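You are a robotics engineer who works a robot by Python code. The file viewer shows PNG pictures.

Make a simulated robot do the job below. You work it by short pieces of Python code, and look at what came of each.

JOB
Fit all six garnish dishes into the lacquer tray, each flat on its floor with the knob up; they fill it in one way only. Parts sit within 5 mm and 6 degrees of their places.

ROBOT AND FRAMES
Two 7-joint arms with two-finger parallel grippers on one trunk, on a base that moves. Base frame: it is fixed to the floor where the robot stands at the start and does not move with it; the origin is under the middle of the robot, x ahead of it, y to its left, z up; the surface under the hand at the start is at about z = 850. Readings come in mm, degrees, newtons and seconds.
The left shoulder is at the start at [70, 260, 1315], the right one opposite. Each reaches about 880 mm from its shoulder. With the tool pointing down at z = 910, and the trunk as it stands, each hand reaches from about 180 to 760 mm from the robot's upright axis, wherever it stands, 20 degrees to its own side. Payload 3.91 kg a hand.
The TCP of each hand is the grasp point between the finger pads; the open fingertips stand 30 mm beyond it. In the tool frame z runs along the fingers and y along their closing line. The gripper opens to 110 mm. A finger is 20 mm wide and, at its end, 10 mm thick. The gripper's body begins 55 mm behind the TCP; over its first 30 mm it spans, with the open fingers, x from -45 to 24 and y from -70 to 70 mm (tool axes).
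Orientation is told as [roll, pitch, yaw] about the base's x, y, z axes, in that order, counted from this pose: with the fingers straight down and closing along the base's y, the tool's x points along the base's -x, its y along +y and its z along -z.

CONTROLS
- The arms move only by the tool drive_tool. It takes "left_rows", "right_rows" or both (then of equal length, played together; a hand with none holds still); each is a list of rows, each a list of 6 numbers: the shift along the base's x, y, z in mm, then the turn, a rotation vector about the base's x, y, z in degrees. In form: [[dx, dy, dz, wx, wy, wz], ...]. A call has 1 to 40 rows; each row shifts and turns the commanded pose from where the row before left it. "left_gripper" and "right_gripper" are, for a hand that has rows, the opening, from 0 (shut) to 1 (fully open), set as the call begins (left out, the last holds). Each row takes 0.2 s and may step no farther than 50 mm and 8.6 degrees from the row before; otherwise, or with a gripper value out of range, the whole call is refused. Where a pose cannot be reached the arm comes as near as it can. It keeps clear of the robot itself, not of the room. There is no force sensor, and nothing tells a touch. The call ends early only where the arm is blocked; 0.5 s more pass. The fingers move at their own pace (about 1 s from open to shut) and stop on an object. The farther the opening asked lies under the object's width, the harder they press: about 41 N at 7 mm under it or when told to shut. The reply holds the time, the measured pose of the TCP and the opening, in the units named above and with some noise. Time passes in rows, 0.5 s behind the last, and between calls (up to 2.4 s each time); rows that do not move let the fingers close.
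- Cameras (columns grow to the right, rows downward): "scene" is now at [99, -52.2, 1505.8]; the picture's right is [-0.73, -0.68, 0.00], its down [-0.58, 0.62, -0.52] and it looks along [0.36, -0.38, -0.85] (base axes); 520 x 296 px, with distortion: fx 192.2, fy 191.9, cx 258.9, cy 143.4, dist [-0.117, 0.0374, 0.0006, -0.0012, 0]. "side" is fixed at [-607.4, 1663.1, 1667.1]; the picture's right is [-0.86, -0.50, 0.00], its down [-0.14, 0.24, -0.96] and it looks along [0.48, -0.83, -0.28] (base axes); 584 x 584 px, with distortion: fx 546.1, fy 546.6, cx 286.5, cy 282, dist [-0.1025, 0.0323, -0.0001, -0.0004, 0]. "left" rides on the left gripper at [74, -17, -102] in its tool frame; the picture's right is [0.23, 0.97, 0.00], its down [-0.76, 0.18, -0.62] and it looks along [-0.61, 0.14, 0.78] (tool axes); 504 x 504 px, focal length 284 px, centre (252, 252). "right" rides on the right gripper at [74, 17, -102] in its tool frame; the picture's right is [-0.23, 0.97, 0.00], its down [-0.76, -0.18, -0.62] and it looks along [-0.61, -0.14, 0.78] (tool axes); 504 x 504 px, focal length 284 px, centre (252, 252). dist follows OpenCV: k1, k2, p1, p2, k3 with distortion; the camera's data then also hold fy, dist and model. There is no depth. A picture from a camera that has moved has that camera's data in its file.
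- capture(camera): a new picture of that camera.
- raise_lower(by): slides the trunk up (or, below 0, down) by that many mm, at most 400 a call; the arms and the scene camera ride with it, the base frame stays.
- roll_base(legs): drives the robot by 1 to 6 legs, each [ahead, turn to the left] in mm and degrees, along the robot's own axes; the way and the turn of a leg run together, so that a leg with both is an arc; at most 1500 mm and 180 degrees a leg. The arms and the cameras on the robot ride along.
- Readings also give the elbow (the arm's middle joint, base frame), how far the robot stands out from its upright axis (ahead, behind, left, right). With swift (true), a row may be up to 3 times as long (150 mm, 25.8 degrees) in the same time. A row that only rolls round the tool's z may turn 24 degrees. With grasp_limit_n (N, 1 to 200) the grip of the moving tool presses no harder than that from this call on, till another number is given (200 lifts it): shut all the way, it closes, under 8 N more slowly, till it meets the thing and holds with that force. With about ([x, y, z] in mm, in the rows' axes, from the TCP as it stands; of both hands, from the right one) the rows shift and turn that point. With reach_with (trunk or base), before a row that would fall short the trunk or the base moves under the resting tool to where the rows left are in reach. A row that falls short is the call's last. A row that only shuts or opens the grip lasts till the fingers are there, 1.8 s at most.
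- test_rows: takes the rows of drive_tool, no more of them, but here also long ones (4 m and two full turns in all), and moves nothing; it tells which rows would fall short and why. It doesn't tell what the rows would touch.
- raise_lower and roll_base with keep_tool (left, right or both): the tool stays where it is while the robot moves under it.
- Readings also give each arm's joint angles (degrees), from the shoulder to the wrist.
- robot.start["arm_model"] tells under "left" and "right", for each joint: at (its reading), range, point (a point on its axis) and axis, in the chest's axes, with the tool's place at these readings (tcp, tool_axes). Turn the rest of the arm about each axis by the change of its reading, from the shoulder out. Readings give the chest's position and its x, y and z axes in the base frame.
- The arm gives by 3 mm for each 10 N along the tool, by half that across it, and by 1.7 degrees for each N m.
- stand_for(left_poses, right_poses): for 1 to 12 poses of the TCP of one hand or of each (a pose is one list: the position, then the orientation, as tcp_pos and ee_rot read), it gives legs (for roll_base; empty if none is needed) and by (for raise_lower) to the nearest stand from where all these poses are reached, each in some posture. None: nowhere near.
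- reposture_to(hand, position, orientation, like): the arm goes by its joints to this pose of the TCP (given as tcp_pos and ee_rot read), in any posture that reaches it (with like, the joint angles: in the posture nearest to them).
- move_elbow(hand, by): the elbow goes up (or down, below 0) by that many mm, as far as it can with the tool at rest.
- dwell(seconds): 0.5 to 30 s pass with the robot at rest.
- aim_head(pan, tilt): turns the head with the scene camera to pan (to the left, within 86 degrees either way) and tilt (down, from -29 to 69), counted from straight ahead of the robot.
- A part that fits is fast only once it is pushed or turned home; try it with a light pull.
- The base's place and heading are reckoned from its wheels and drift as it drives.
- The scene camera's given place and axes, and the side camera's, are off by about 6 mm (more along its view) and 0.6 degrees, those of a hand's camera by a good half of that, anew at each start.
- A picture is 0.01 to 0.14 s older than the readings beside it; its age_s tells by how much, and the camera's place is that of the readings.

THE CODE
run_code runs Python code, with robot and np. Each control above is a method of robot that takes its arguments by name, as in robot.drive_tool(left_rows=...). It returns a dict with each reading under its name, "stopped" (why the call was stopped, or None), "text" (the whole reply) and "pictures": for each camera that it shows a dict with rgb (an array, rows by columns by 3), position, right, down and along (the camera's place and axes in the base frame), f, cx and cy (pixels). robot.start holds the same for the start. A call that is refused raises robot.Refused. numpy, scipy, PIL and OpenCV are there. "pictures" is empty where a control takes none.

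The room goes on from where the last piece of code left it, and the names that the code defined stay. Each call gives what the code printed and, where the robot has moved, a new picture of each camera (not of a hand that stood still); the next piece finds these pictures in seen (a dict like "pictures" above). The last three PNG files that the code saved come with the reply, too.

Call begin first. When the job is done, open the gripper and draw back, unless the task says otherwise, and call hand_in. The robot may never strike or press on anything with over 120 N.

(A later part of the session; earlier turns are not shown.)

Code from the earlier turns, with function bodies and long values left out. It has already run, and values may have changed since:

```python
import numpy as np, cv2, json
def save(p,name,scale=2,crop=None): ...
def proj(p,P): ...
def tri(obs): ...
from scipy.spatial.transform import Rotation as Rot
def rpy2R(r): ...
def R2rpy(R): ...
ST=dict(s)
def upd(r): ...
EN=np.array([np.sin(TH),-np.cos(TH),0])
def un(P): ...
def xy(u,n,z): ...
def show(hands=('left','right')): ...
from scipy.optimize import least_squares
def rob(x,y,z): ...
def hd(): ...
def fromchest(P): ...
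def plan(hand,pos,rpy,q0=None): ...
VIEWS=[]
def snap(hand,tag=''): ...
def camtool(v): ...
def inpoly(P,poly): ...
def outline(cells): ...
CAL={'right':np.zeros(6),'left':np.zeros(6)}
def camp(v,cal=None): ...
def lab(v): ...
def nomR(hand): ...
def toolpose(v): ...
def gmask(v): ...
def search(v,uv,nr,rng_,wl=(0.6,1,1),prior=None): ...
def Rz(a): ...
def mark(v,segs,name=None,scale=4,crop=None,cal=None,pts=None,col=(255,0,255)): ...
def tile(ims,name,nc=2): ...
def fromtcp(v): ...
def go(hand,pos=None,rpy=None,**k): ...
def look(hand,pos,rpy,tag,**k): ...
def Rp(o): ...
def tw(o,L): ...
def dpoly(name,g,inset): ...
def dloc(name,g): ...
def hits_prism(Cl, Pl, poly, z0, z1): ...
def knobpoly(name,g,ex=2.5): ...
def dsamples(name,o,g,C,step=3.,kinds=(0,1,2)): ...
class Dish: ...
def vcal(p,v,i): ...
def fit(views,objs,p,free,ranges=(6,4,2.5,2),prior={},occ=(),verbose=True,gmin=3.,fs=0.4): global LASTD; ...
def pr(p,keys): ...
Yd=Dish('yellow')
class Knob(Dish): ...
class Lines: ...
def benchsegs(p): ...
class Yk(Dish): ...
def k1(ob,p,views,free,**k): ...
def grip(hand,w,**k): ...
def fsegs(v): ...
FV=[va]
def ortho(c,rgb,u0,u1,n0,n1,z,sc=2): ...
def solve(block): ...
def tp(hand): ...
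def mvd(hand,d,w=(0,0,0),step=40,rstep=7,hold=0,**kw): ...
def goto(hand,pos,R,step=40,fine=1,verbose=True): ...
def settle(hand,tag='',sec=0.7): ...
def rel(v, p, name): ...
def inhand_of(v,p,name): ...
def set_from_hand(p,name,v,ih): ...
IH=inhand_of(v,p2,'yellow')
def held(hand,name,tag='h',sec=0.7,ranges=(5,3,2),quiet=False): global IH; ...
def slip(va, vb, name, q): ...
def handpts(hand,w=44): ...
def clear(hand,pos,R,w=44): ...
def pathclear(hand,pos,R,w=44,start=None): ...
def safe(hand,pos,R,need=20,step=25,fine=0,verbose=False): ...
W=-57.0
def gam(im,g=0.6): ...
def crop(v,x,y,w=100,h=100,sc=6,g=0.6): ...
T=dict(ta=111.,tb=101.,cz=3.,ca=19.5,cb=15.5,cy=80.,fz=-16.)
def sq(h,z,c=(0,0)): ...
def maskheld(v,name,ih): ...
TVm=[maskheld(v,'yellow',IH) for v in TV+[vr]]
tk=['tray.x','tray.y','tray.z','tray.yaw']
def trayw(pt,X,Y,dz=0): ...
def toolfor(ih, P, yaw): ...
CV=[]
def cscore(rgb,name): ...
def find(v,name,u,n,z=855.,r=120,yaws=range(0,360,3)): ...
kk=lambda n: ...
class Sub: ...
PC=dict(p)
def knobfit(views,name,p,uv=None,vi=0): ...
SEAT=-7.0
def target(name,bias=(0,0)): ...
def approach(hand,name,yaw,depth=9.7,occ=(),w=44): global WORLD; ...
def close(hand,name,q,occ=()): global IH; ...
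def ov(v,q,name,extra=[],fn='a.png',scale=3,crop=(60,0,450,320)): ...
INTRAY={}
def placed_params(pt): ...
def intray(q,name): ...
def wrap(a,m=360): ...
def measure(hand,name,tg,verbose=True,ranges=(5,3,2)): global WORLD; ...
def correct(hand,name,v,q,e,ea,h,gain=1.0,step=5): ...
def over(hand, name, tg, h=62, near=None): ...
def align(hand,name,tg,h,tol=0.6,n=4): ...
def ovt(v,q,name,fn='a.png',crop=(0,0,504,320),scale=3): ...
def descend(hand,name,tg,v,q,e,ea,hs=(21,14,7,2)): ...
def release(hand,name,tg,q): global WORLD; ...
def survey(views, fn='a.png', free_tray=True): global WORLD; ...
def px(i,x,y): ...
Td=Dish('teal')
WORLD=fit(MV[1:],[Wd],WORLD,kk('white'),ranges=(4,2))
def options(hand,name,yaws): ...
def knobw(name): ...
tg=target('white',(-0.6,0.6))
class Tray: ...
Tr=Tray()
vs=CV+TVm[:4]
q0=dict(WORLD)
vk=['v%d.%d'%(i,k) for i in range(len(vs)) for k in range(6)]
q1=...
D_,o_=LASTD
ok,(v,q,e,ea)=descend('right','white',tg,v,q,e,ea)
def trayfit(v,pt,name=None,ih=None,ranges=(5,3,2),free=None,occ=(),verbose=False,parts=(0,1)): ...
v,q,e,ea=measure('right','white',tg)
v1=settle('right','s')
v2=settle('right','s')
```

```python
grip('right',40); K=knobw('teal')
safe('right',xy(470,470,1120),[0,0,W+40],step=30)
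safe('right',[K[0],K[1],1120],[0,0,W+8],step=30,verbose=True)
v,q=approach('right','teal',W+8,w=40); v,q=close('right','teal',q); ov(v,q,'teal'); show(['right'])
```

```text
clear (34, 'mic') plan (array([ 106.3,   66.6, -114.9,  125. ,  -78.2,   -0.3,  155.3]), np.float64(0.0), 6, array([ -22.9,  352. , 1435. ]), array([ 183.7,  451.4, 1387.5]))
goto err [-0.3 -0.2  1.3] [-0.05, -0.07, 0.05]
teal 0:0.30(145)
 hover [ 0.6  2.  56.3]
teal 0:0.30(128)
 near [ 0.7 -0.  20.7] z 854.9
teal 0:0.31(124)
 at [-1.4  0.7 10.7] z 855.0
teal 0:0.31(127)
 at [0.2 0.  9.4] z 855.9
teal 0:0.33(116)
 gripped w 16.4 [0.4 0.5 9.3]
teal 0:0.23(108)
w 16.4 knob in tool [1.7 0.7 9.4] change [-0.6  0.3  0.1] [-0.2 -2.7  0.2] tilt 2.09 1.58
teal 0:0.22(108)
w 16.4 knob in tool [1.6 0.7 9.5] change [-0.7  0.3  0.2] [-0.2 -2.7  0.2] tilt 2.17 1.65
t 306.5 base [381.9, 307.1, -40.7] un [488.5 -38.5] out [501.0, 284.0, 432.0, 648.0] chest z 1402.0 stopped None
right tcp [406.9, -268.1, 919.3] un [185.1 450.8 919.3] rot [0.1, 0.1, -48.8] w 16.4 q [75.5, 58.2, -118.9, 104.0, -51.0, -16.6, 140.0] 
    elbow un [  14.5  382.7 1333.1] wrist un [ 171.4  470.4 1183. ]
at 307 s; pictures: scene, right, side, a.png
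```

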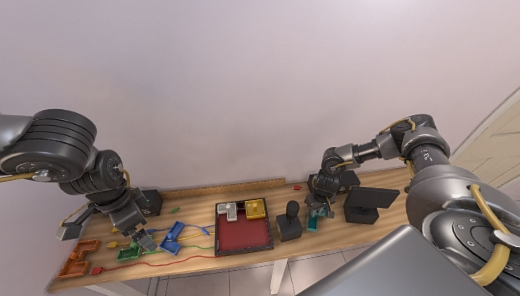

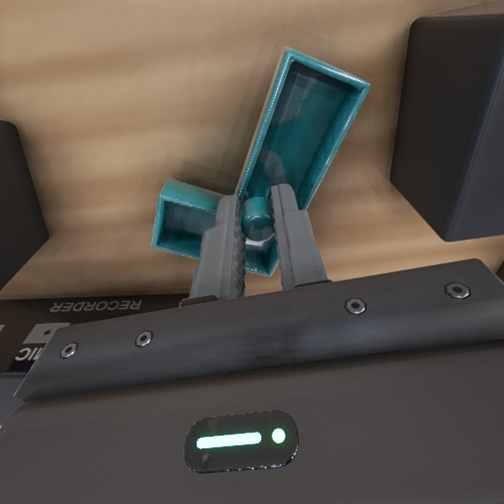

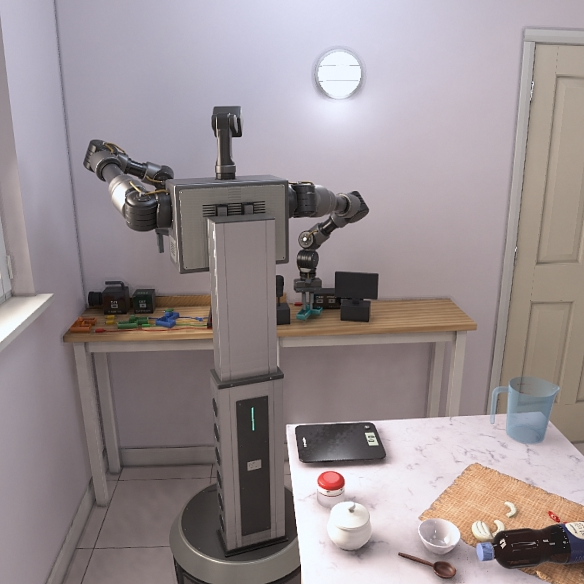

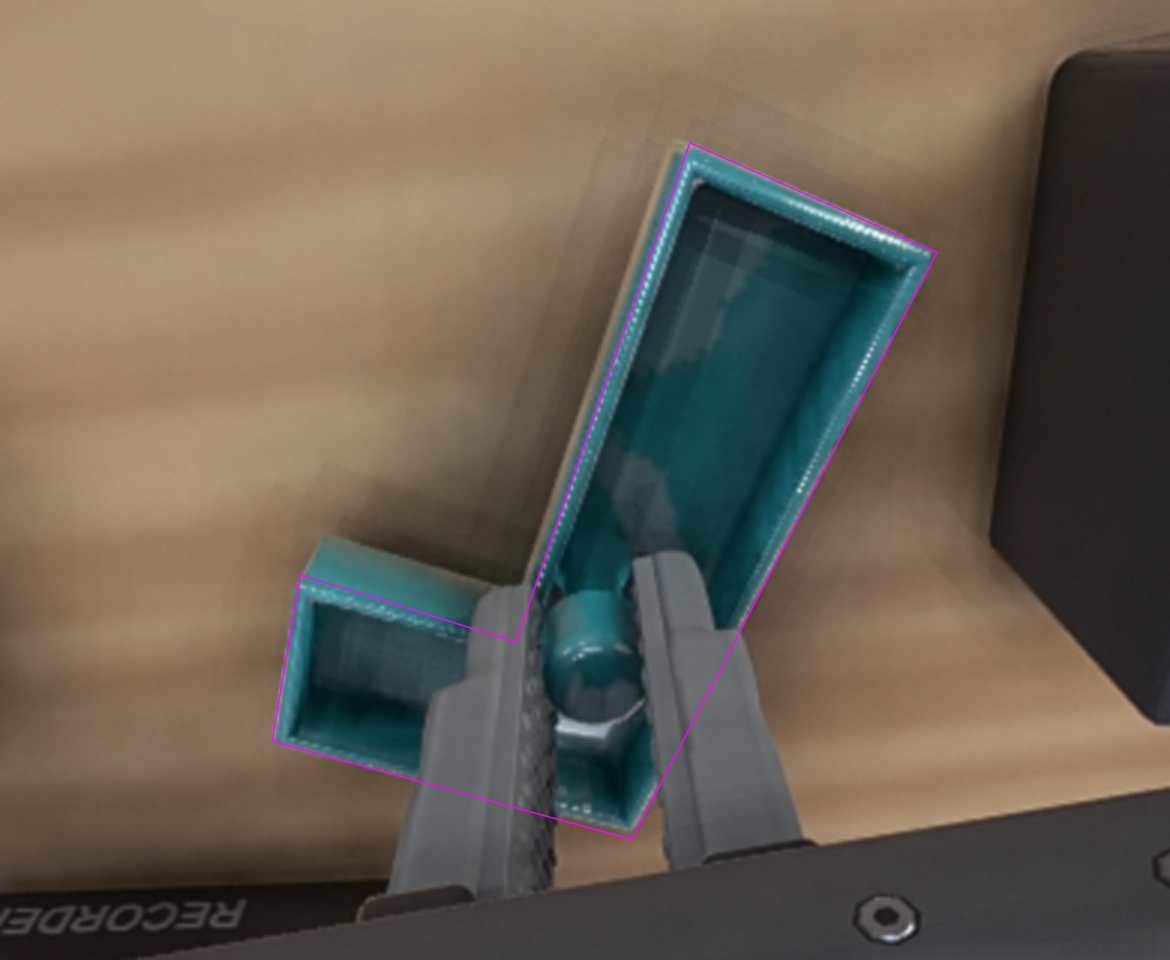

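```python
vg=[x for x in VIEWS if x['tag']=='g'][-1]
ks=kk('teal')+['teal.rx','teal.ry']
for vv_ in (vg,v):
  for kinds in ((0,1,2),(0,2)):
    q1=fit([vv_],[Dish('teal',kinds=kinds)],set_from_hand({},'teal',vv_,IH),ks,ranges=(3,2),prior={ks[4]:3,ks[5]:3}); ih=inhand_of(vv_,q1,'teal'); print(kinds,ih[0]-IH[0],Rot.from_matrix(ih[1]@IH[1].T).as_rotvec(degrees=True))
q1=set_from_hand({},'teal',vg,IH);q2=set_from_hand({},'teal',v,IH)
tile([mark(vg,list(Td.segs(q1)[:6]),scale=3.5,crop=np.array([140,35,385,290])),mark(v,list(Td.segs(q2)[:6]),scale=3.5,crop=np.array([140,35,385,290]))],'a.png')
```

```text
teal 0:0.27(116)
(0, 1, 2) [0. 0. 0.] [ 0.2 -0.2  0. ]
teal 0:0.15(74)
(0, 2) [-0.3 -0.2  0.4] [ 0.3 -0.   0.1]
teal 0:0.31(116)
(0, 1, 2) [ 0.1 -0.2  0.2] [0.2 0.4 0. ]
teal 0:0.16(73)
(0, 2) [-0.3 -0.2  0.4] [ 0.2 -0.   0.1]
at 307 s; pictures: a.png
```

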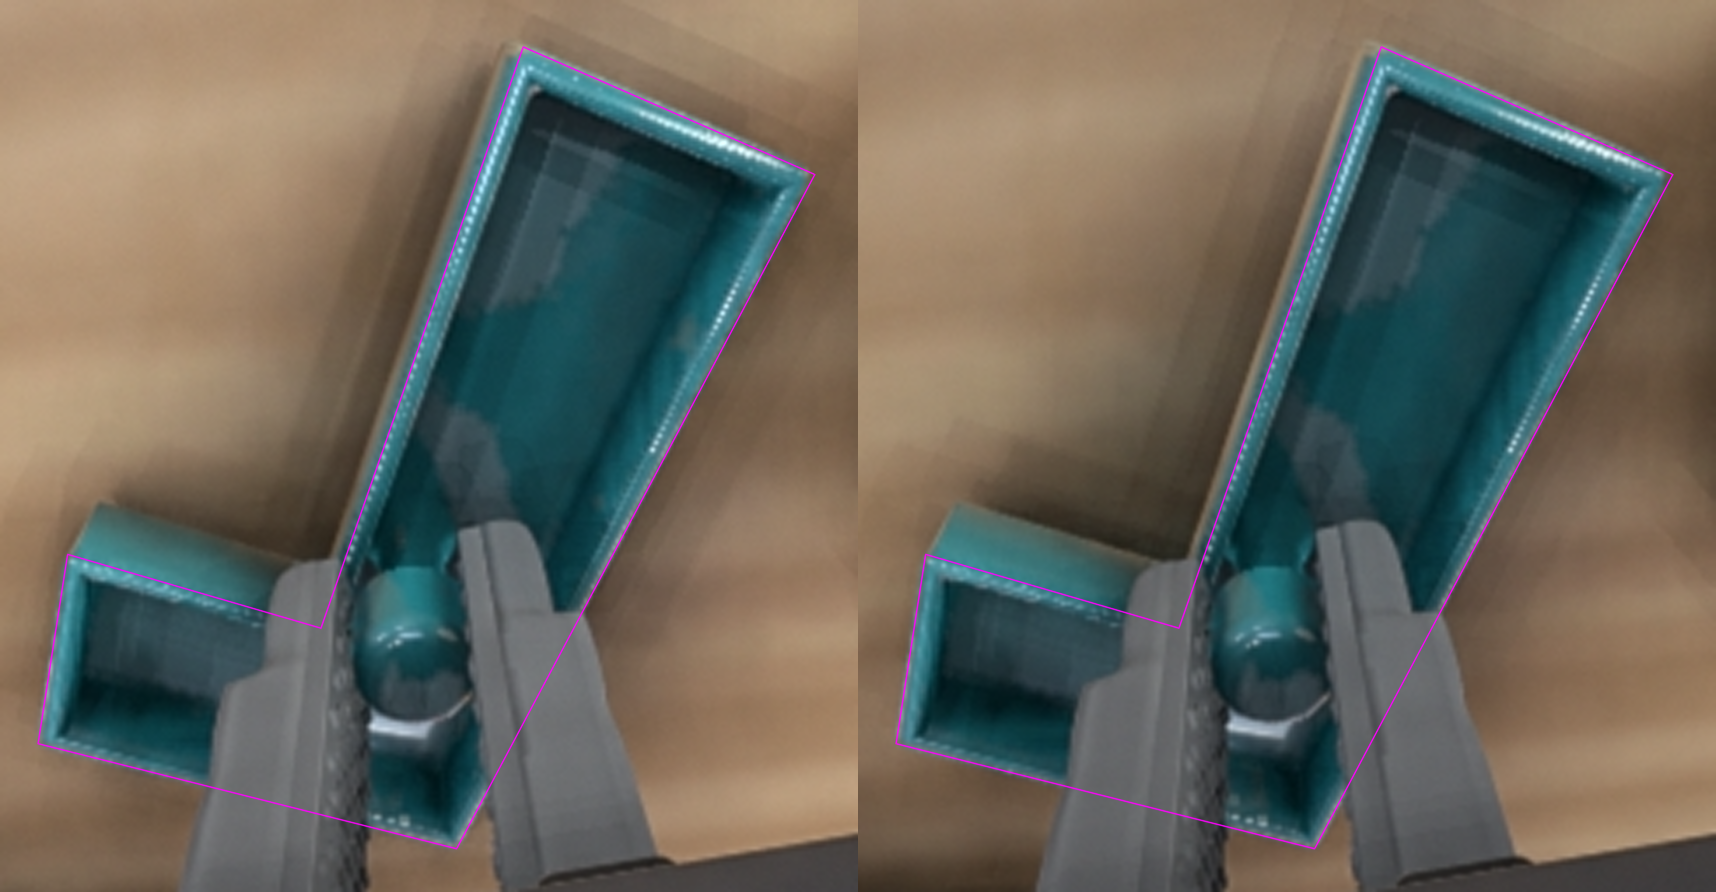

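```python
Dish.__init__.__defaults__=(None,(0,2))
IH=inhand_of(vg,fit([vg],[Dish('teal')],set_from_hand({},'teal',vg,IH),kk('teal'),ranges=(2,2)),'teal')
tg=target('teal',(-0.7,-0.8)); t0,R0_=tp('right')
safe('right',[t0[0],t0[1],1000],R0_,need=15,step=12); assert ST['right_grip_width']>14
safe('right',[t0[0],t0[1],1135],R0_,need=15,step=20); assert ST['right_grip_width']>14
t,R=over('right','teal',tg,70)
safe('right',xy(480,450,1135),[0,0,W+70],step=22,verbose=True)
safe('right',t+[0,0,30],R,step=22,verbose=True)
t,R=over('right','teal',tg,45); safe('right',t,R,step=15,verbose=True)
v,q,e,ea=align('right','teal',tg,26); ovt(v,q,'teal'); show(['right'])
```

```text
teal 0:0.21(74)
clear (47, 'mic') plan (array([ 105. ,   18.2, -113.4,  112.3,  -67.6,    6.3,  128.7]), np.float64(0.0), 16, array([ 260.6,  467.4, 1486.5]), array([ 477.4,  441.9, 1402. ]))
goto err [ 1.5 -1.  -0.4] [-0.1, 0.43, -0.15]
clear (116, 'mic') plan (array([  89.1,    6.2, -114.1,  103.6,  -66.7,   -6.4,   81.1]), np.float64(0.0), 17, array([ 341.7,  467.4, 1380.3]), array([ 547.6,  409. , 1285.3]))
goto err [-1.5  0.8 -1.8] [0.33, -0.17, 0.09]
clear (98, 'mic') plan (array([  80.3,    6.4, -112.9,   96.3,  -67.2,  -12.1,   74.3]), np.float64(0.0), 17, array([ 338.5,  459.1, 1323.6]), array([ 548.5,  416.7, 1229.1]))
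goto err [ 0.9 -3.   0.3] [-0.0, 0.16, 0.12]
 err XY [-0.7 -3.3] height 45.4 yaw -0.17 | fit 0.21 0.09 73 inhand [ 0.1 -0.1  0.1] tray [ 0.4 -0.3 -0.3  0. ]
 err XY [0.6 1.2] height 23.9 yaw -0.14 | fit 0.23 0.08 69 inhand [ 0.1 -0.1  0.1] tray [-0.3 -0.4  0.   0. ]
 err XY [ 0.9 -0.1] height 27.4 yaw 0.3 | fit 0.2 0.09 68 inhand [ 0.2 -0.2  0.1] tray [ 1.1 -0.6  0.  -0. ]
 err XY [-0.7 -0.5] height 26.5 yaw -0.15 | fit 0.21 0.15 67 inhand [ 0.1 -0.1  0.1] tray [ 1.6  0.5  0.  -0. ]
t 322.2 base [381.9, 307.1, -40.7] un [488.5 -38.5] out [506.0, 284.0, 432.0, 332.0] chest z 1398.9 stopped None
right tcp [677.0, -24.7, 944.8] un [545.3 401.9 944.8] rot [0.0, 0.1, 64.5] w 16.4 q [84.9, 2.4, -125.3, 95.8, -55.1, -8.5, 77.1] 
    elbow un [ 360.6  459.6 1346.2] wrist un [ 547.6  413.1 1211.3]
at 322 s; pictures: scene, right, side, a.png
```

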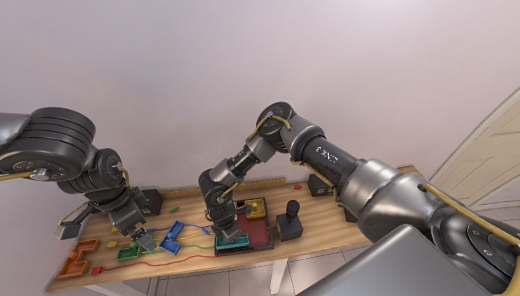

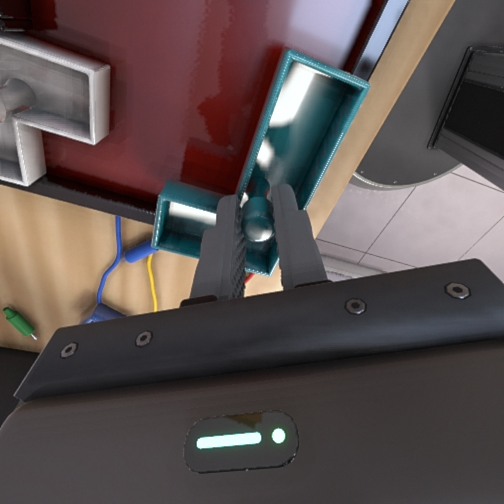

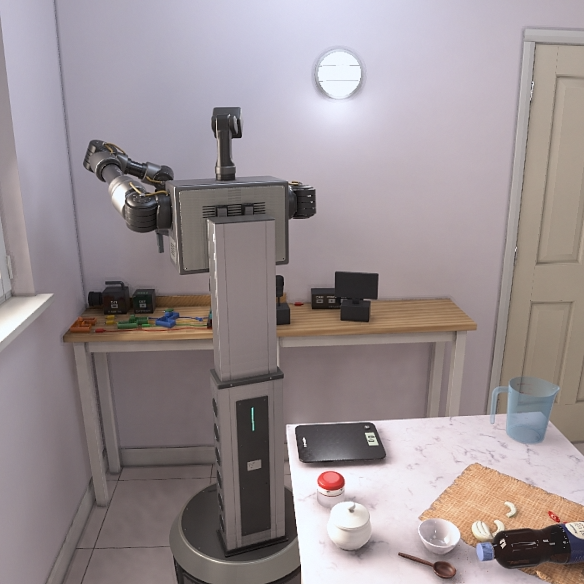

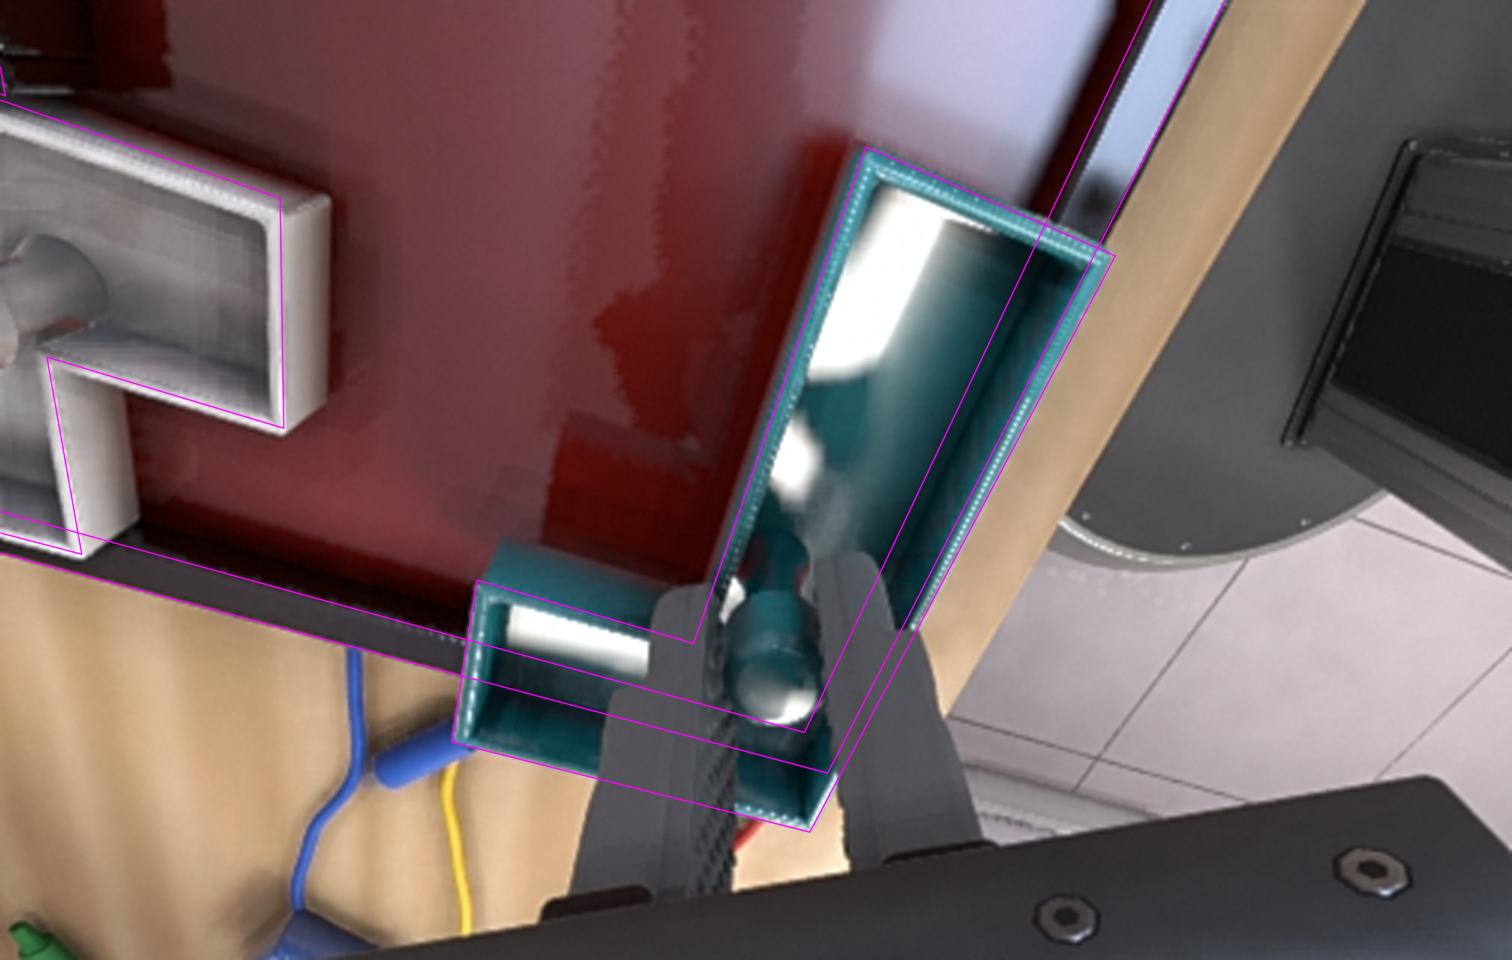

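```python
class InTray(Dish):
    def o(s,p):
        X,Y,a=INTRAY[s.name]; to=Tr.o(p); P=tw(to,[X,Y,SEAT]); w=Rz(-a)@[to['rx'],to['ry'],0]
        return dict(x=P[0],y=P[1],z=P[2],yaw=to['yaw']+a,rx=w[0],ry=w[1])
def trayfit(v,pt,name=None,ih=None,ranges=(5,3,2),free=None,occ=(),verbose=False,parts=(0,1,3)):
    vm=maskheld(v,name,ih) if name else v; pt=dict(pt); pt['tray.rx']=0.;pt['tray.ry']=0.
    return fit([vm],[Tray(parts)]+[InTray(n) for n in INTRAY if n!=name],pt,tk+['tray.rx','tray.ry'],ranges=ranges,verbose=verbose,prior={'tray.rx':0.3,'tray.ry':0.3,'tray.z':1.,'tray.yaw':0.15})
v,q,e,ea=measure('right','teal',tg)
ok,(v,q,e,ea)=descend('right','teal',tg,v,q,e,ea,hs=(17,11,6,2)); print(ok)
if ok:
    release('right','teal',tg,q); safe('right',xy(530,440,1060),[0,0,W+120]); v1=settle('right','s')
    safe('right',xy(510,420,1080),[0,0,W+50],step=40); v2=settle('right','s'); survey([v1,v2])
```

```text
err XY [-0.7  0.2] height 27.3 yaw -0.21 | fit 0.18 0.2 67 inhand [ 0.1 -0.1  0.1] tray [ 1.5  1.2 -1.   0.1]
 err XY [-0.7  0.1] height 15.3 yaw -0.27 | fit 0.18 0.12 66 inhand [ 0.1 -0.1  0. ] tray [ 0.2  0.1 -0.2  0. ]
 err XY [ 0.1 -0.4] height 10.8 yaw 0.24 | fit 0.28 0.09 68 inhand [ 0.1 -0.1  0. ] tray [-0.3 -0.4 -0.6  0. ]
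 err XY [0.  0.5] height 6.9 yaw 0.14 | fit 0.24 0.16 94 inhand [ 0.1 -0.2  0. ] tray [-0.3 -0.2 -0.  -0.1]
 err XY [-0.4  0.4] height 1.5 yaw 0.21 | fit 0.28 0.13 92 inhand [ 0.1 -0.1 -0.1] tray [ 0.3  0.4 -0.1 -0. ]
 err XY [ 0.5 -0.1] height -0.4 yaw -0.21 | fit 0.28 0.13 90 inhand [ 0.1 -0.1 -0. ] tray [-0.3 -0.7 -0.6 -0. ]
True
white off place [[-1.3, 0.4, -0.0, 0.7], [-1.4, 0.8, 0.0, 0.8]]
teal off place [[-0.4, -1.2, -0.0, 0.1], [-0.3, -1.1, 0.0, 0.3]]
yellow off place [[-0.2, 0.4, 0.1, 0.2]]
at 340 s; pictures: scene, right, side, a.png
```

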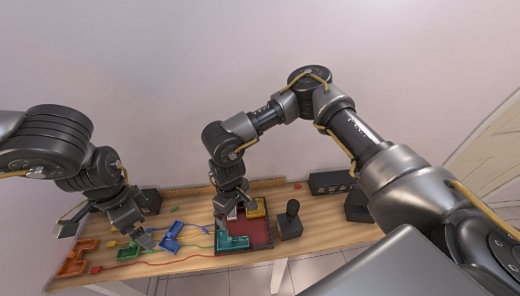

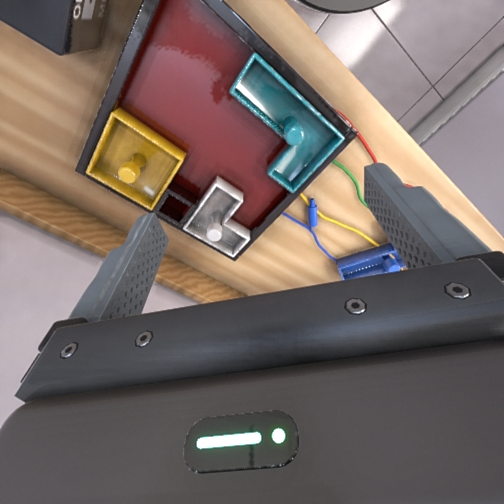

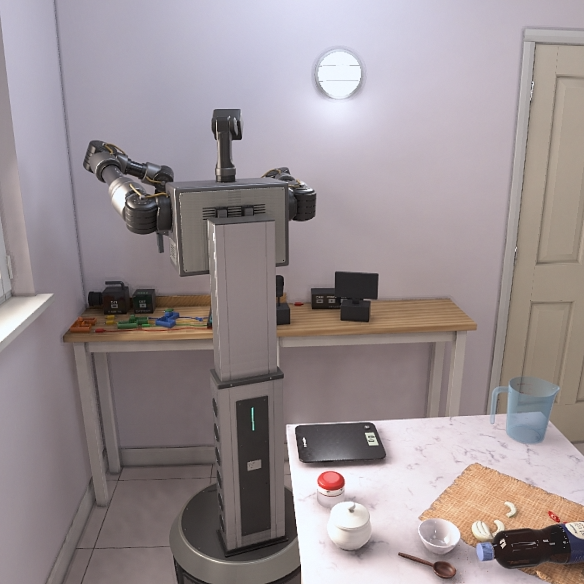

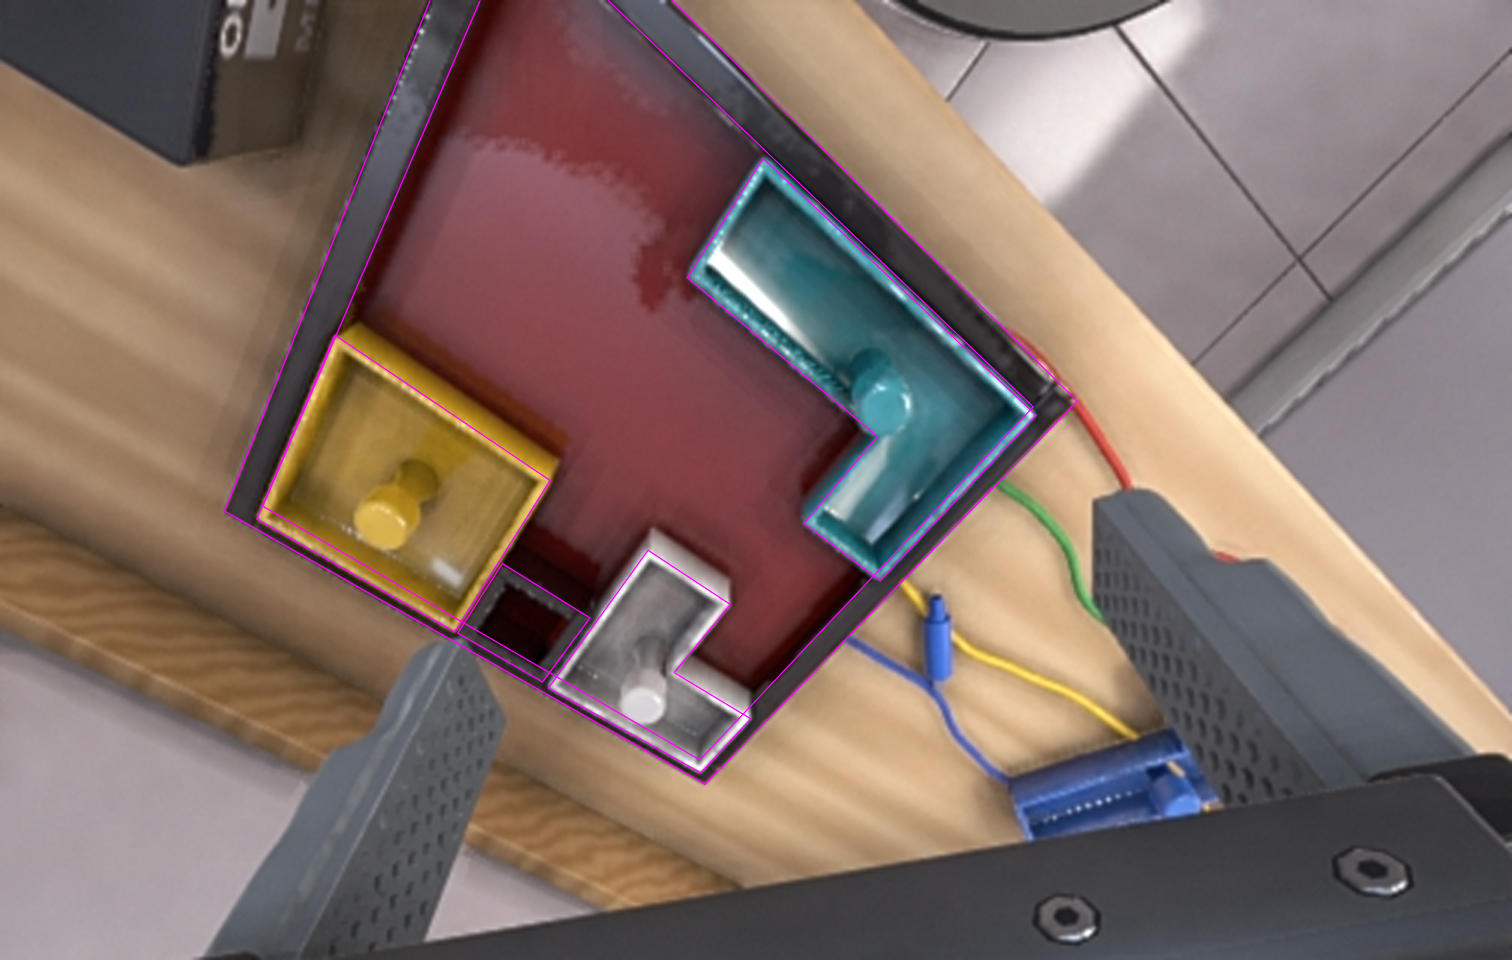

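```python
safe('right',xy(480,430,1160),[0,0,W+60],step=40)
safe('right',rob(430,-300,1190),[0,0,hd()+70],step=40); show(['right'])
r=upd(robot.roll_base(legs=[[0,-25]])); show()
grip('left',110); vl=settle('left','t')
save(vl,'a.png',3,(0,0,504,340))
```

```text
t 343.1 base [381.9, 307.1, -40.7] un [488.5 -38.5] out [501.0, 284.0, 433.0, 586.0] chest z 1400.8 stopped None
right tcp [512.9, -200.5, 1189.1] un [ 310.7  454.7 1189.1] rot [0.2, -0.2, 29.8] w 109.6 q [116.4, 45.4, -116.3, 127.1, -73.4, 10.6, 98.5] 
    elbow un [  83.3  415.7 1516.8] wrist un [ 308.1  441.1 1456.6]
t 345.4 base [384.2, 307.4, -65.2] un [490.6 -37.4] out [501.0, 284.0, 432.0, 588.0] chest z 1399.8 stopped None
left tcp [690.0, -26.4, 1199.4] un [ 555.1  410.6 1199.4] rot [0.0, 0.3, -135.3] w 110.0 q [115.9, 19.7, -112.4, 123.0, -66.1, 13.6, 121.4] 
    elbow un [ 775.4  421.8 1548.3] wrist un [ 561.5  394.4 1464.2]
right tcp [288.3, -210.6, 1189.6] un [ 119.5  336.4 1189.6] rot [0.3, -0.3, 5.2] w 109.6 q [116.3, 45.4, -116.2, 127.0, -73.4, 10.6, 98.4] 
    elbow un [ -69.3  204.7 1513.9] wrist un [ 124.8  322.9 1455.2]
at 346 s; pictures: scene, right, left, side, a.png
```

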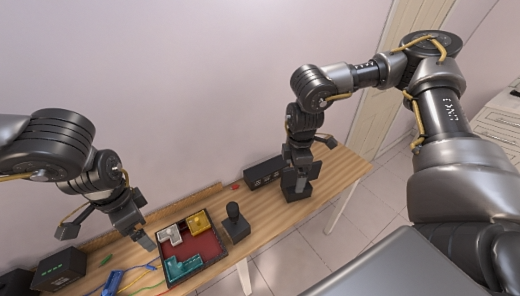

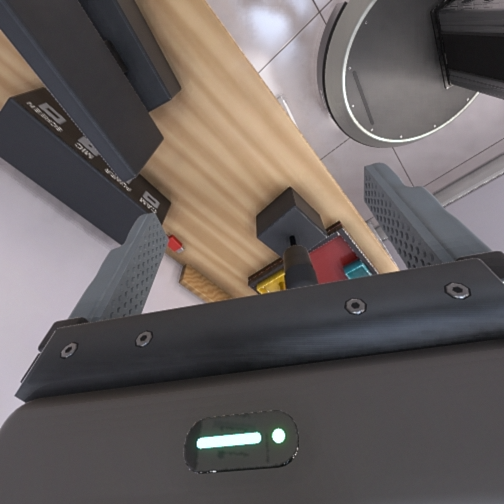

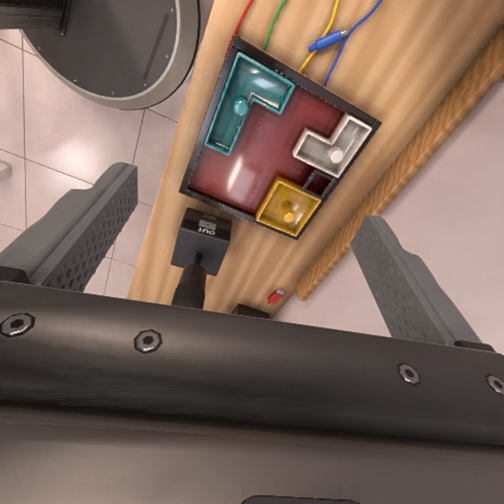

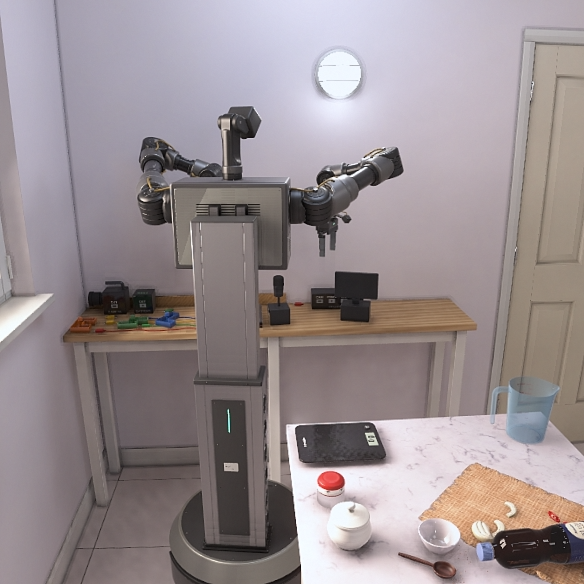

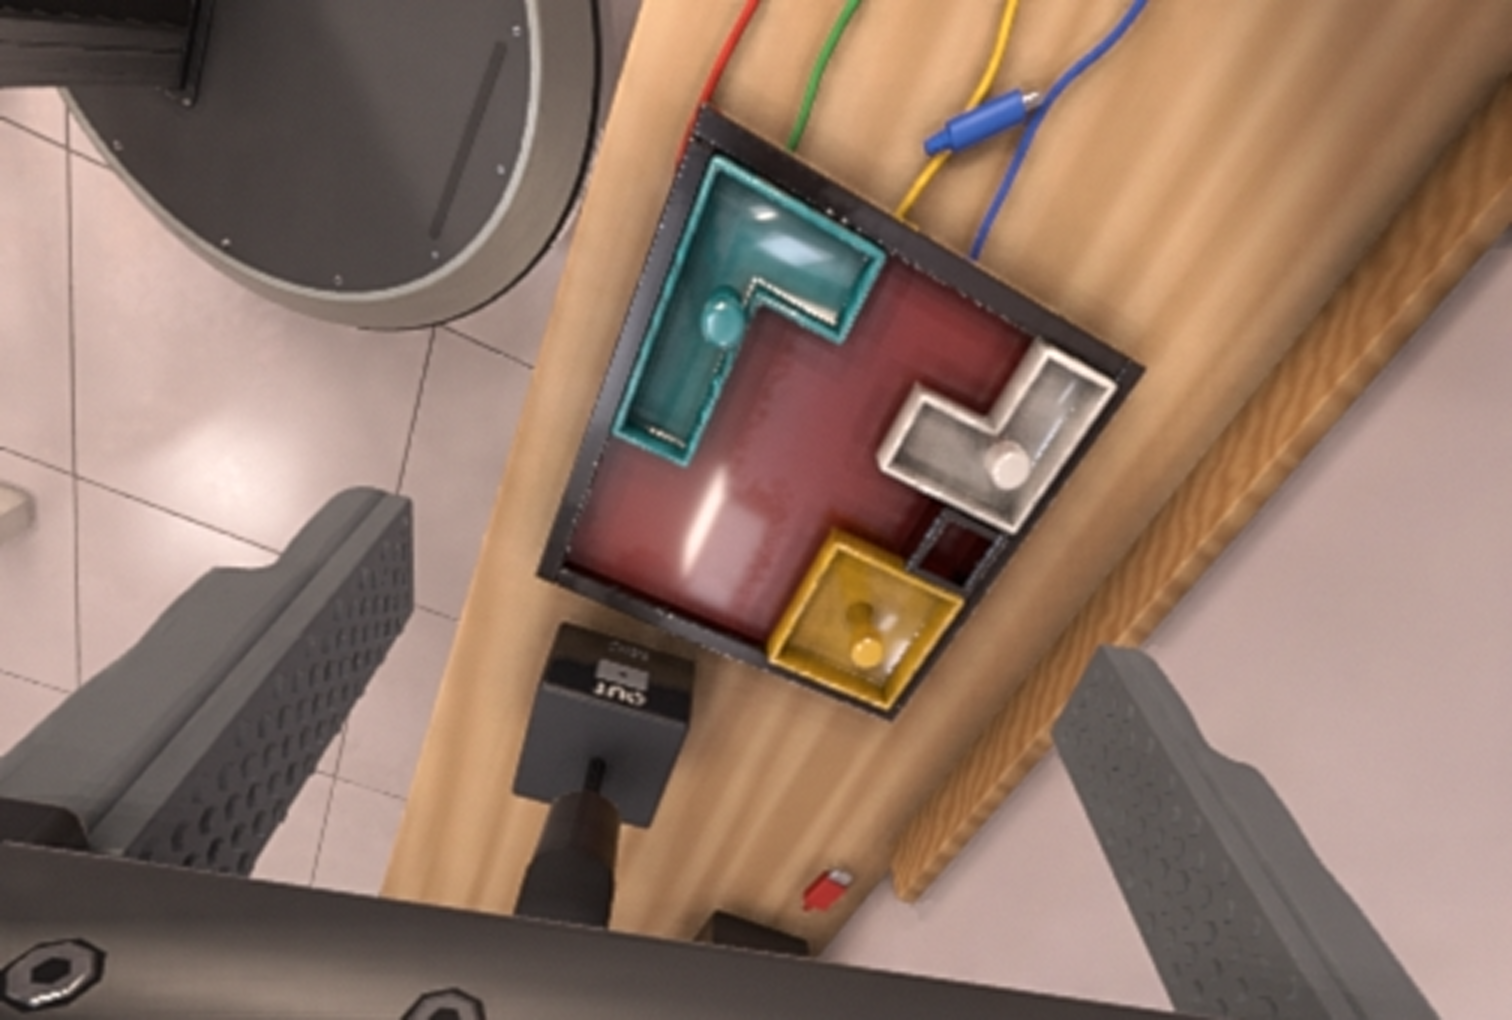

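```python
LV=[vl]
for (u,n,z,yaw) in [(520,480,1070,-40),(500,470,1010,-100),(510,460,1080,-170),(520,450,1020,-230),(520,480,1110,-290),(540,470,1040,-200),(540,470,1040,-110)]:
    t=xy(u,n,z); print(pathclear('left',t,[0,0,W+yaw],110),plan('left',t,[0,0,W+yaw])[:3])
    safe('left',t,[0,0,W+yaw],step=40); LV.append(settle('left','c'))
for ax,ang in ((EN,-17),(EN,17)):
    R=Rot.from_rotvec(ax*ang,degrees=True).as_matrix()@rpy2R([0,0,W-110]); t=xy(540,470,1040)
    pl=plan('left',t,R2rpy(R)); print(pl[:3],pathclear('left',t,R,110))
    if pl[1]<1 and pl[2]>3: safe('left',t,R,step=40); LV.append(settle('left','c'))
safe('left',xy(560,470,1060),[0,0,W-110])
tile([v['rgb'][:340] for v in LV[1:]],'a.png',3); show(['left'])
```

```text
(97, 'wall') (array([  94.1,   14.4, -111. ,   97.5,  -69.7,    1.4,  140.9]), np.float64(0.0), 14)
(98, 'wall') (array([  86.7,   10.9, -112.4,   91.8,  -67. ,   -4. ,   79.1]), np.float64(0.0), 17)
(92, 'wall') (array([  98.1,   12.7, -114.3,  102.6,  -66.4,    2.9,   17.2]), np.float64(0.0), 18)
(88, 'wall') (array([  89.4,   13.9, -113.7,  100.7,  -66.6,   -4.9,  -45.7]), np.float64(0.0), 17)
(96, 'wall') (array([ 103. ,   14. , -115.4,  101.7,  -65.9,    8.1, -105.1]), np.float64(0.0), 18)
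(73, 'wall') (array([  92.9,   16.9, -113.9,  100.8,  -66.8,   -1.4,  -18.7]), np.float64(0.0), 17)
(74, 'wall') (array([  91.7,   16.8, -113.6,  100.3,  -66.9,   -2.4,   71. ]), np.float64(0.0), 17)
(array([  83.3,   30.7, -100.8,  106.1,  -60.8,   -7.4,   60.7]), np.float64(0.0), 23) (113, 'wall')
(array([  97.1,    2. , -124.5,   92. ,  -72.5,    8.4,   75.8]), np.float64(0.0), 11) (114, 'wall')
t 373.6 base [384.2, 307.4, -65.2] un [490.6 -37.4] out [560.0, 284.0, 430.0, 588.0] chest z 1396.8 stopped None
left tcp [728.3, -72.8, 1060.8] un [ 560.6  470.6 1060.8] rot [0.1, -0.1, -167.2] w 110.0 q [98.0, 19.1, -118.6, 105.3, -62.9, 0.7, 72.6] 
    elbow un [ 771.3  448.2 1432.2] wrist un [ 561.8  468.6 1328.4]
at 374 s; pictures: scene, left, side, a.png
```

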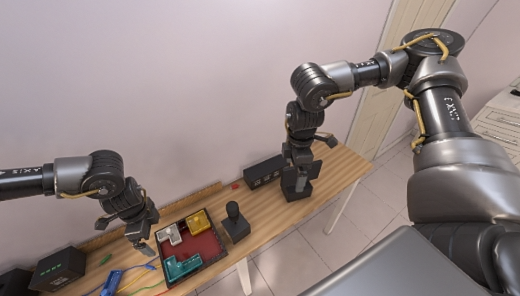

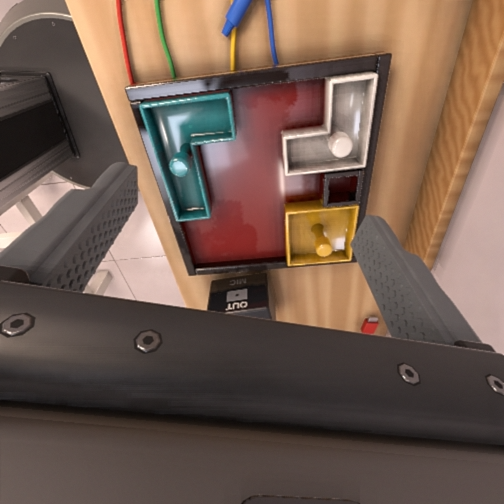

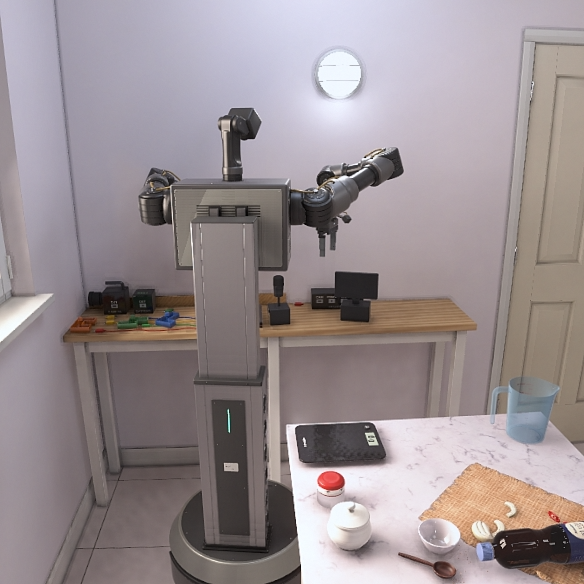

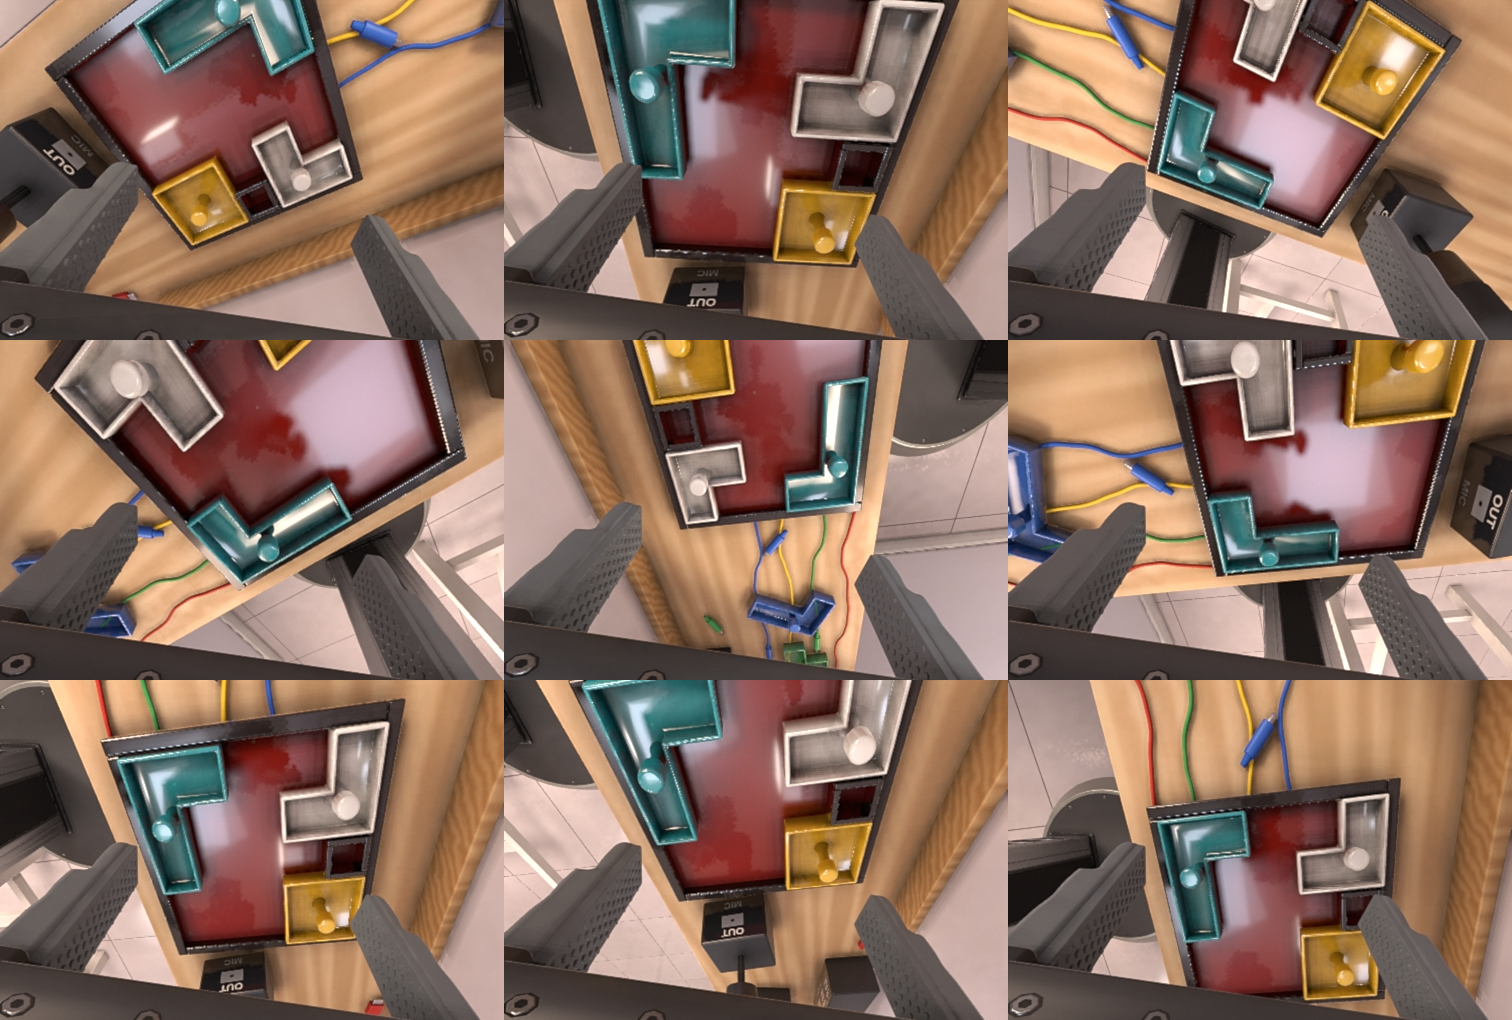

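```python
lk=['left%d'%k for k in range(6)]; q=dict(WORLD); q.update({k:0. for k in lk}); obs=[Tray()]+[InTray(n) for n in INTRAY]
q=fit(LV,[Tray((0,))],q,tk,ranges=(12,8,6),gmin=8,occ=obs[1:]); pr(q,tk)
pri={k:(3 if i<3 else 0.5) for i,k in enumerate(lk)}
q=fit(LV,[Tray((0,))],q,tk+lk,ranges=(8,5,3),gmin=8,occ=obs[1:],prior=pri); pr(q,tk+lk)
vk=['v%d.%d'%(i,k) for i in range(len(LV)) for k in range(6)]; q.update({k:0. for k in vk}); pri.update({k:(0.25 if int(k[-1])<3 else 0.05) for k in vk})
q=fit(LV,obs,q,tk+lk+vk,ranges=(3,2),prior=pri); pr(q,tk+lk); print(np.round([[q['v%d.%d'%(i,k)] for k in range(6)] for i in range(len(LV))],2).tolist())
CAL['left']=np.array([q[k] for k in lk]); OLDW=dict(WORLD); WORLD.update({k:q[k] for k in tk}); print(un(trayw(WORLD,0,0)),un(trayw(OLDW,0,0)))
for v in LV: v.pop('gm',None)
va=LV[2]; tile([mark(va,fsegs(va),scale=5,crop=np.array([40,140,180,270])),mark(va,fsegs(va),scale=5,crop=np.array([320,190,460,320]))],'b.png')
```

```text
tray 0:1.28(236) 1:2.20(206) 2:2.16(146) 3:1.51(254) 4:0.66(202) 5:2.15(190) 6:0.57(215) 7:1.27(203) 8:0.30(166) 9:0.57(177)
tray.x=671.17, tray.y=-111.18, tray.z=872.16, tray.yaw=-148.04
tray 0:0.32(223) 1:0.67(198) 2:1.97(137) 3:0.53(228) 4:0.22(203) 5:1.23(191) 6:1.29(210) 7:0.61(213) 8:0.44(159) 9:0.24(176)
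tray.x=671.18, tray.y=-111.03, tray.z=867.38, tray.yaw=-147.82, left0=1.18, left1=-2.80, left2=5.51, left3=-0.16, left4=-0.18, left5=-0.23
tray 0:0.31(331) 1:0.35(269) 2:1.58(190) 3:0.25(297) 4:0.18(259) 5:0.21(222) 6:0.35(269) 7:0.42(277) 8:0.14(206) 9:0.36(240)
yellow 0:1.23(64) 1:0.59(61) 2:0.30(57) 3:0.97(59) 5:0.37(23) 6:1.11(9) 7:0.72(53) 8:0.58(71) 9:0.78(40)
white 0:1.04(76) 1:0.99(84) 2:1.47(59) 3:0.59(30) 4:0.86(11) 5:0.46(56) 6:0.82(35) 7:0.46(67) 8:1.10(52) 9:0.87(72)
teal 0:0.92(115) 1:0.79(72) 2:1.11(73) 3:0.28(104) 4:0.64(88) 5:0.40(93) 6:0.51(105) 7:0.43(99) 8:0.46(88) 9:0.52(102)
tray.x=670.84, tray.y=-111.10, tray.z=868.81, tray.yaw=-147.99, left0=-1.31, left1=-2.76, left2=4.36, left3=-0.29, left4=0.08, left5=0.14
[[-0.52, -0.14, -0.45, 0.07, -0.14, -0.04], [-0.17, -0.23, 0.24, 0.04, -0.03, -0.02], [0.37, 0.18, 0.3, -0.07, 0.07, -0.0], [-0.13, 0.24, -0.04, -0.06, -0.02, 0.0], [0.17, 0.13, -0.31, 0.01, 0.03, 0.04], [0.14, 0.46, 0.05, -0.11, 0.03, 0.01], [-0.13, -0.59, 0.05, 0.12, -0.03, -0.0], [0.06, 0.08, 0.16, -0.03, 0.03, -0.02], [0.01, -0.01, -0.07, -0.0, 0.03, -0.01], [0.17, -0.11, 0.06, 0.03, 0.03, 0.04]]
[491.6 469.8 868.8] [490.7 472.3 875.4]
at 374 s; pictures: b.png
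```

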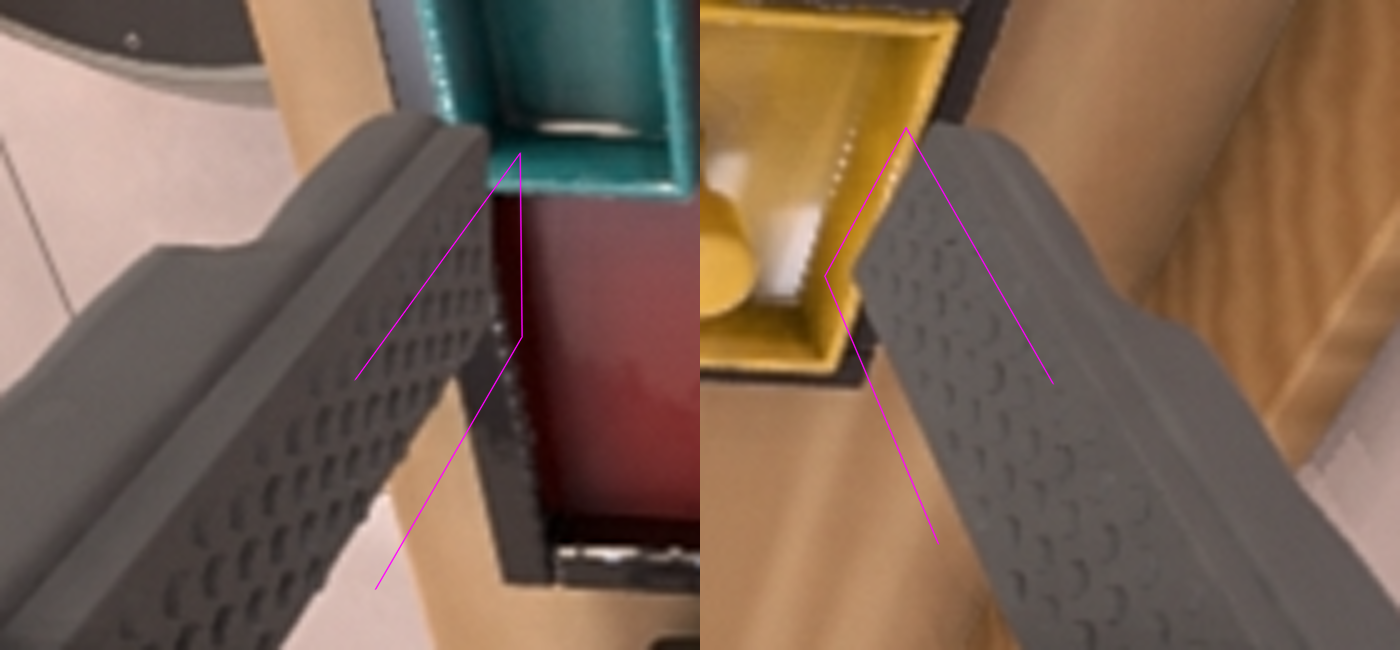

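```python
def fpts(w,dy=0): return np.array([[10,-w/2-dy,30],[-10,-w/2-dy,30],[10,w/2+dy,30],[-10,w/2+dy,30]])
def fres(v,cal,obsuv,dy,zt=0):
    t,R=toolpose(v); return (proj(camp(v,cal),(fpts(v['w'],dy)+[0,0,zt])@R.T+t)-obsuv).ravel()
oR=np.array([[154.4,212.8],[169,240.4],[364.4,167],[364.4,200]])-0.5; oL=np.array([[137.6,165.6],[138.4,203],[367,215],[350.6,244]])-0.5
print('right',fres(FV[0],CAL['right'],oR,0),fres(FV[0],CAL['right'],oR,0.7))
print('left',fres(LV[2],np.zeros(6),oL,0.7))
o=least_squares(lambda x:fres(LV[2],np.r_[x,0,0,0],oL,0.7),np.zeros(3)); print(o.x,o.fun)
def allsegs(q):
    ex=list(Tr.segs(q)[[0,1,2,3,12,13,14,15]])
    for n in INTRAY: S=InTray(n).segs(q); ex+=list(S[:len(S)//3])
    return ex
tile([mark(LV[i],allsegs(WORLD),scale=1.9,crop=np.array([0,0,504,320]),col=(0,255,0)) for i in (0,2,3,6)],'a.png')
print([ (v['f'],v['cx'],v.get('dist')) for v in LV[:2]])
```

```text
right [ 1.6 -1.9  1.7 -0.9 -2.4 -1.2 -2.6  0.9] [ 0.4 -1.7  0.6 -0.6 -1.  -1.6 -1.3  0.7]
left [ 6.4  2.9  5.9  1.3 -9.7 -1.7 -8.8 -1.5]
[-1.1 -1.6 10.5] [ 0.1 -0.4  0.1  1.   0.4 -1.3 -0.6  0.8]
[(283.6, 252.0, None), (283.6, 252.0, None)]
at 374 s; pictures: a.png
```

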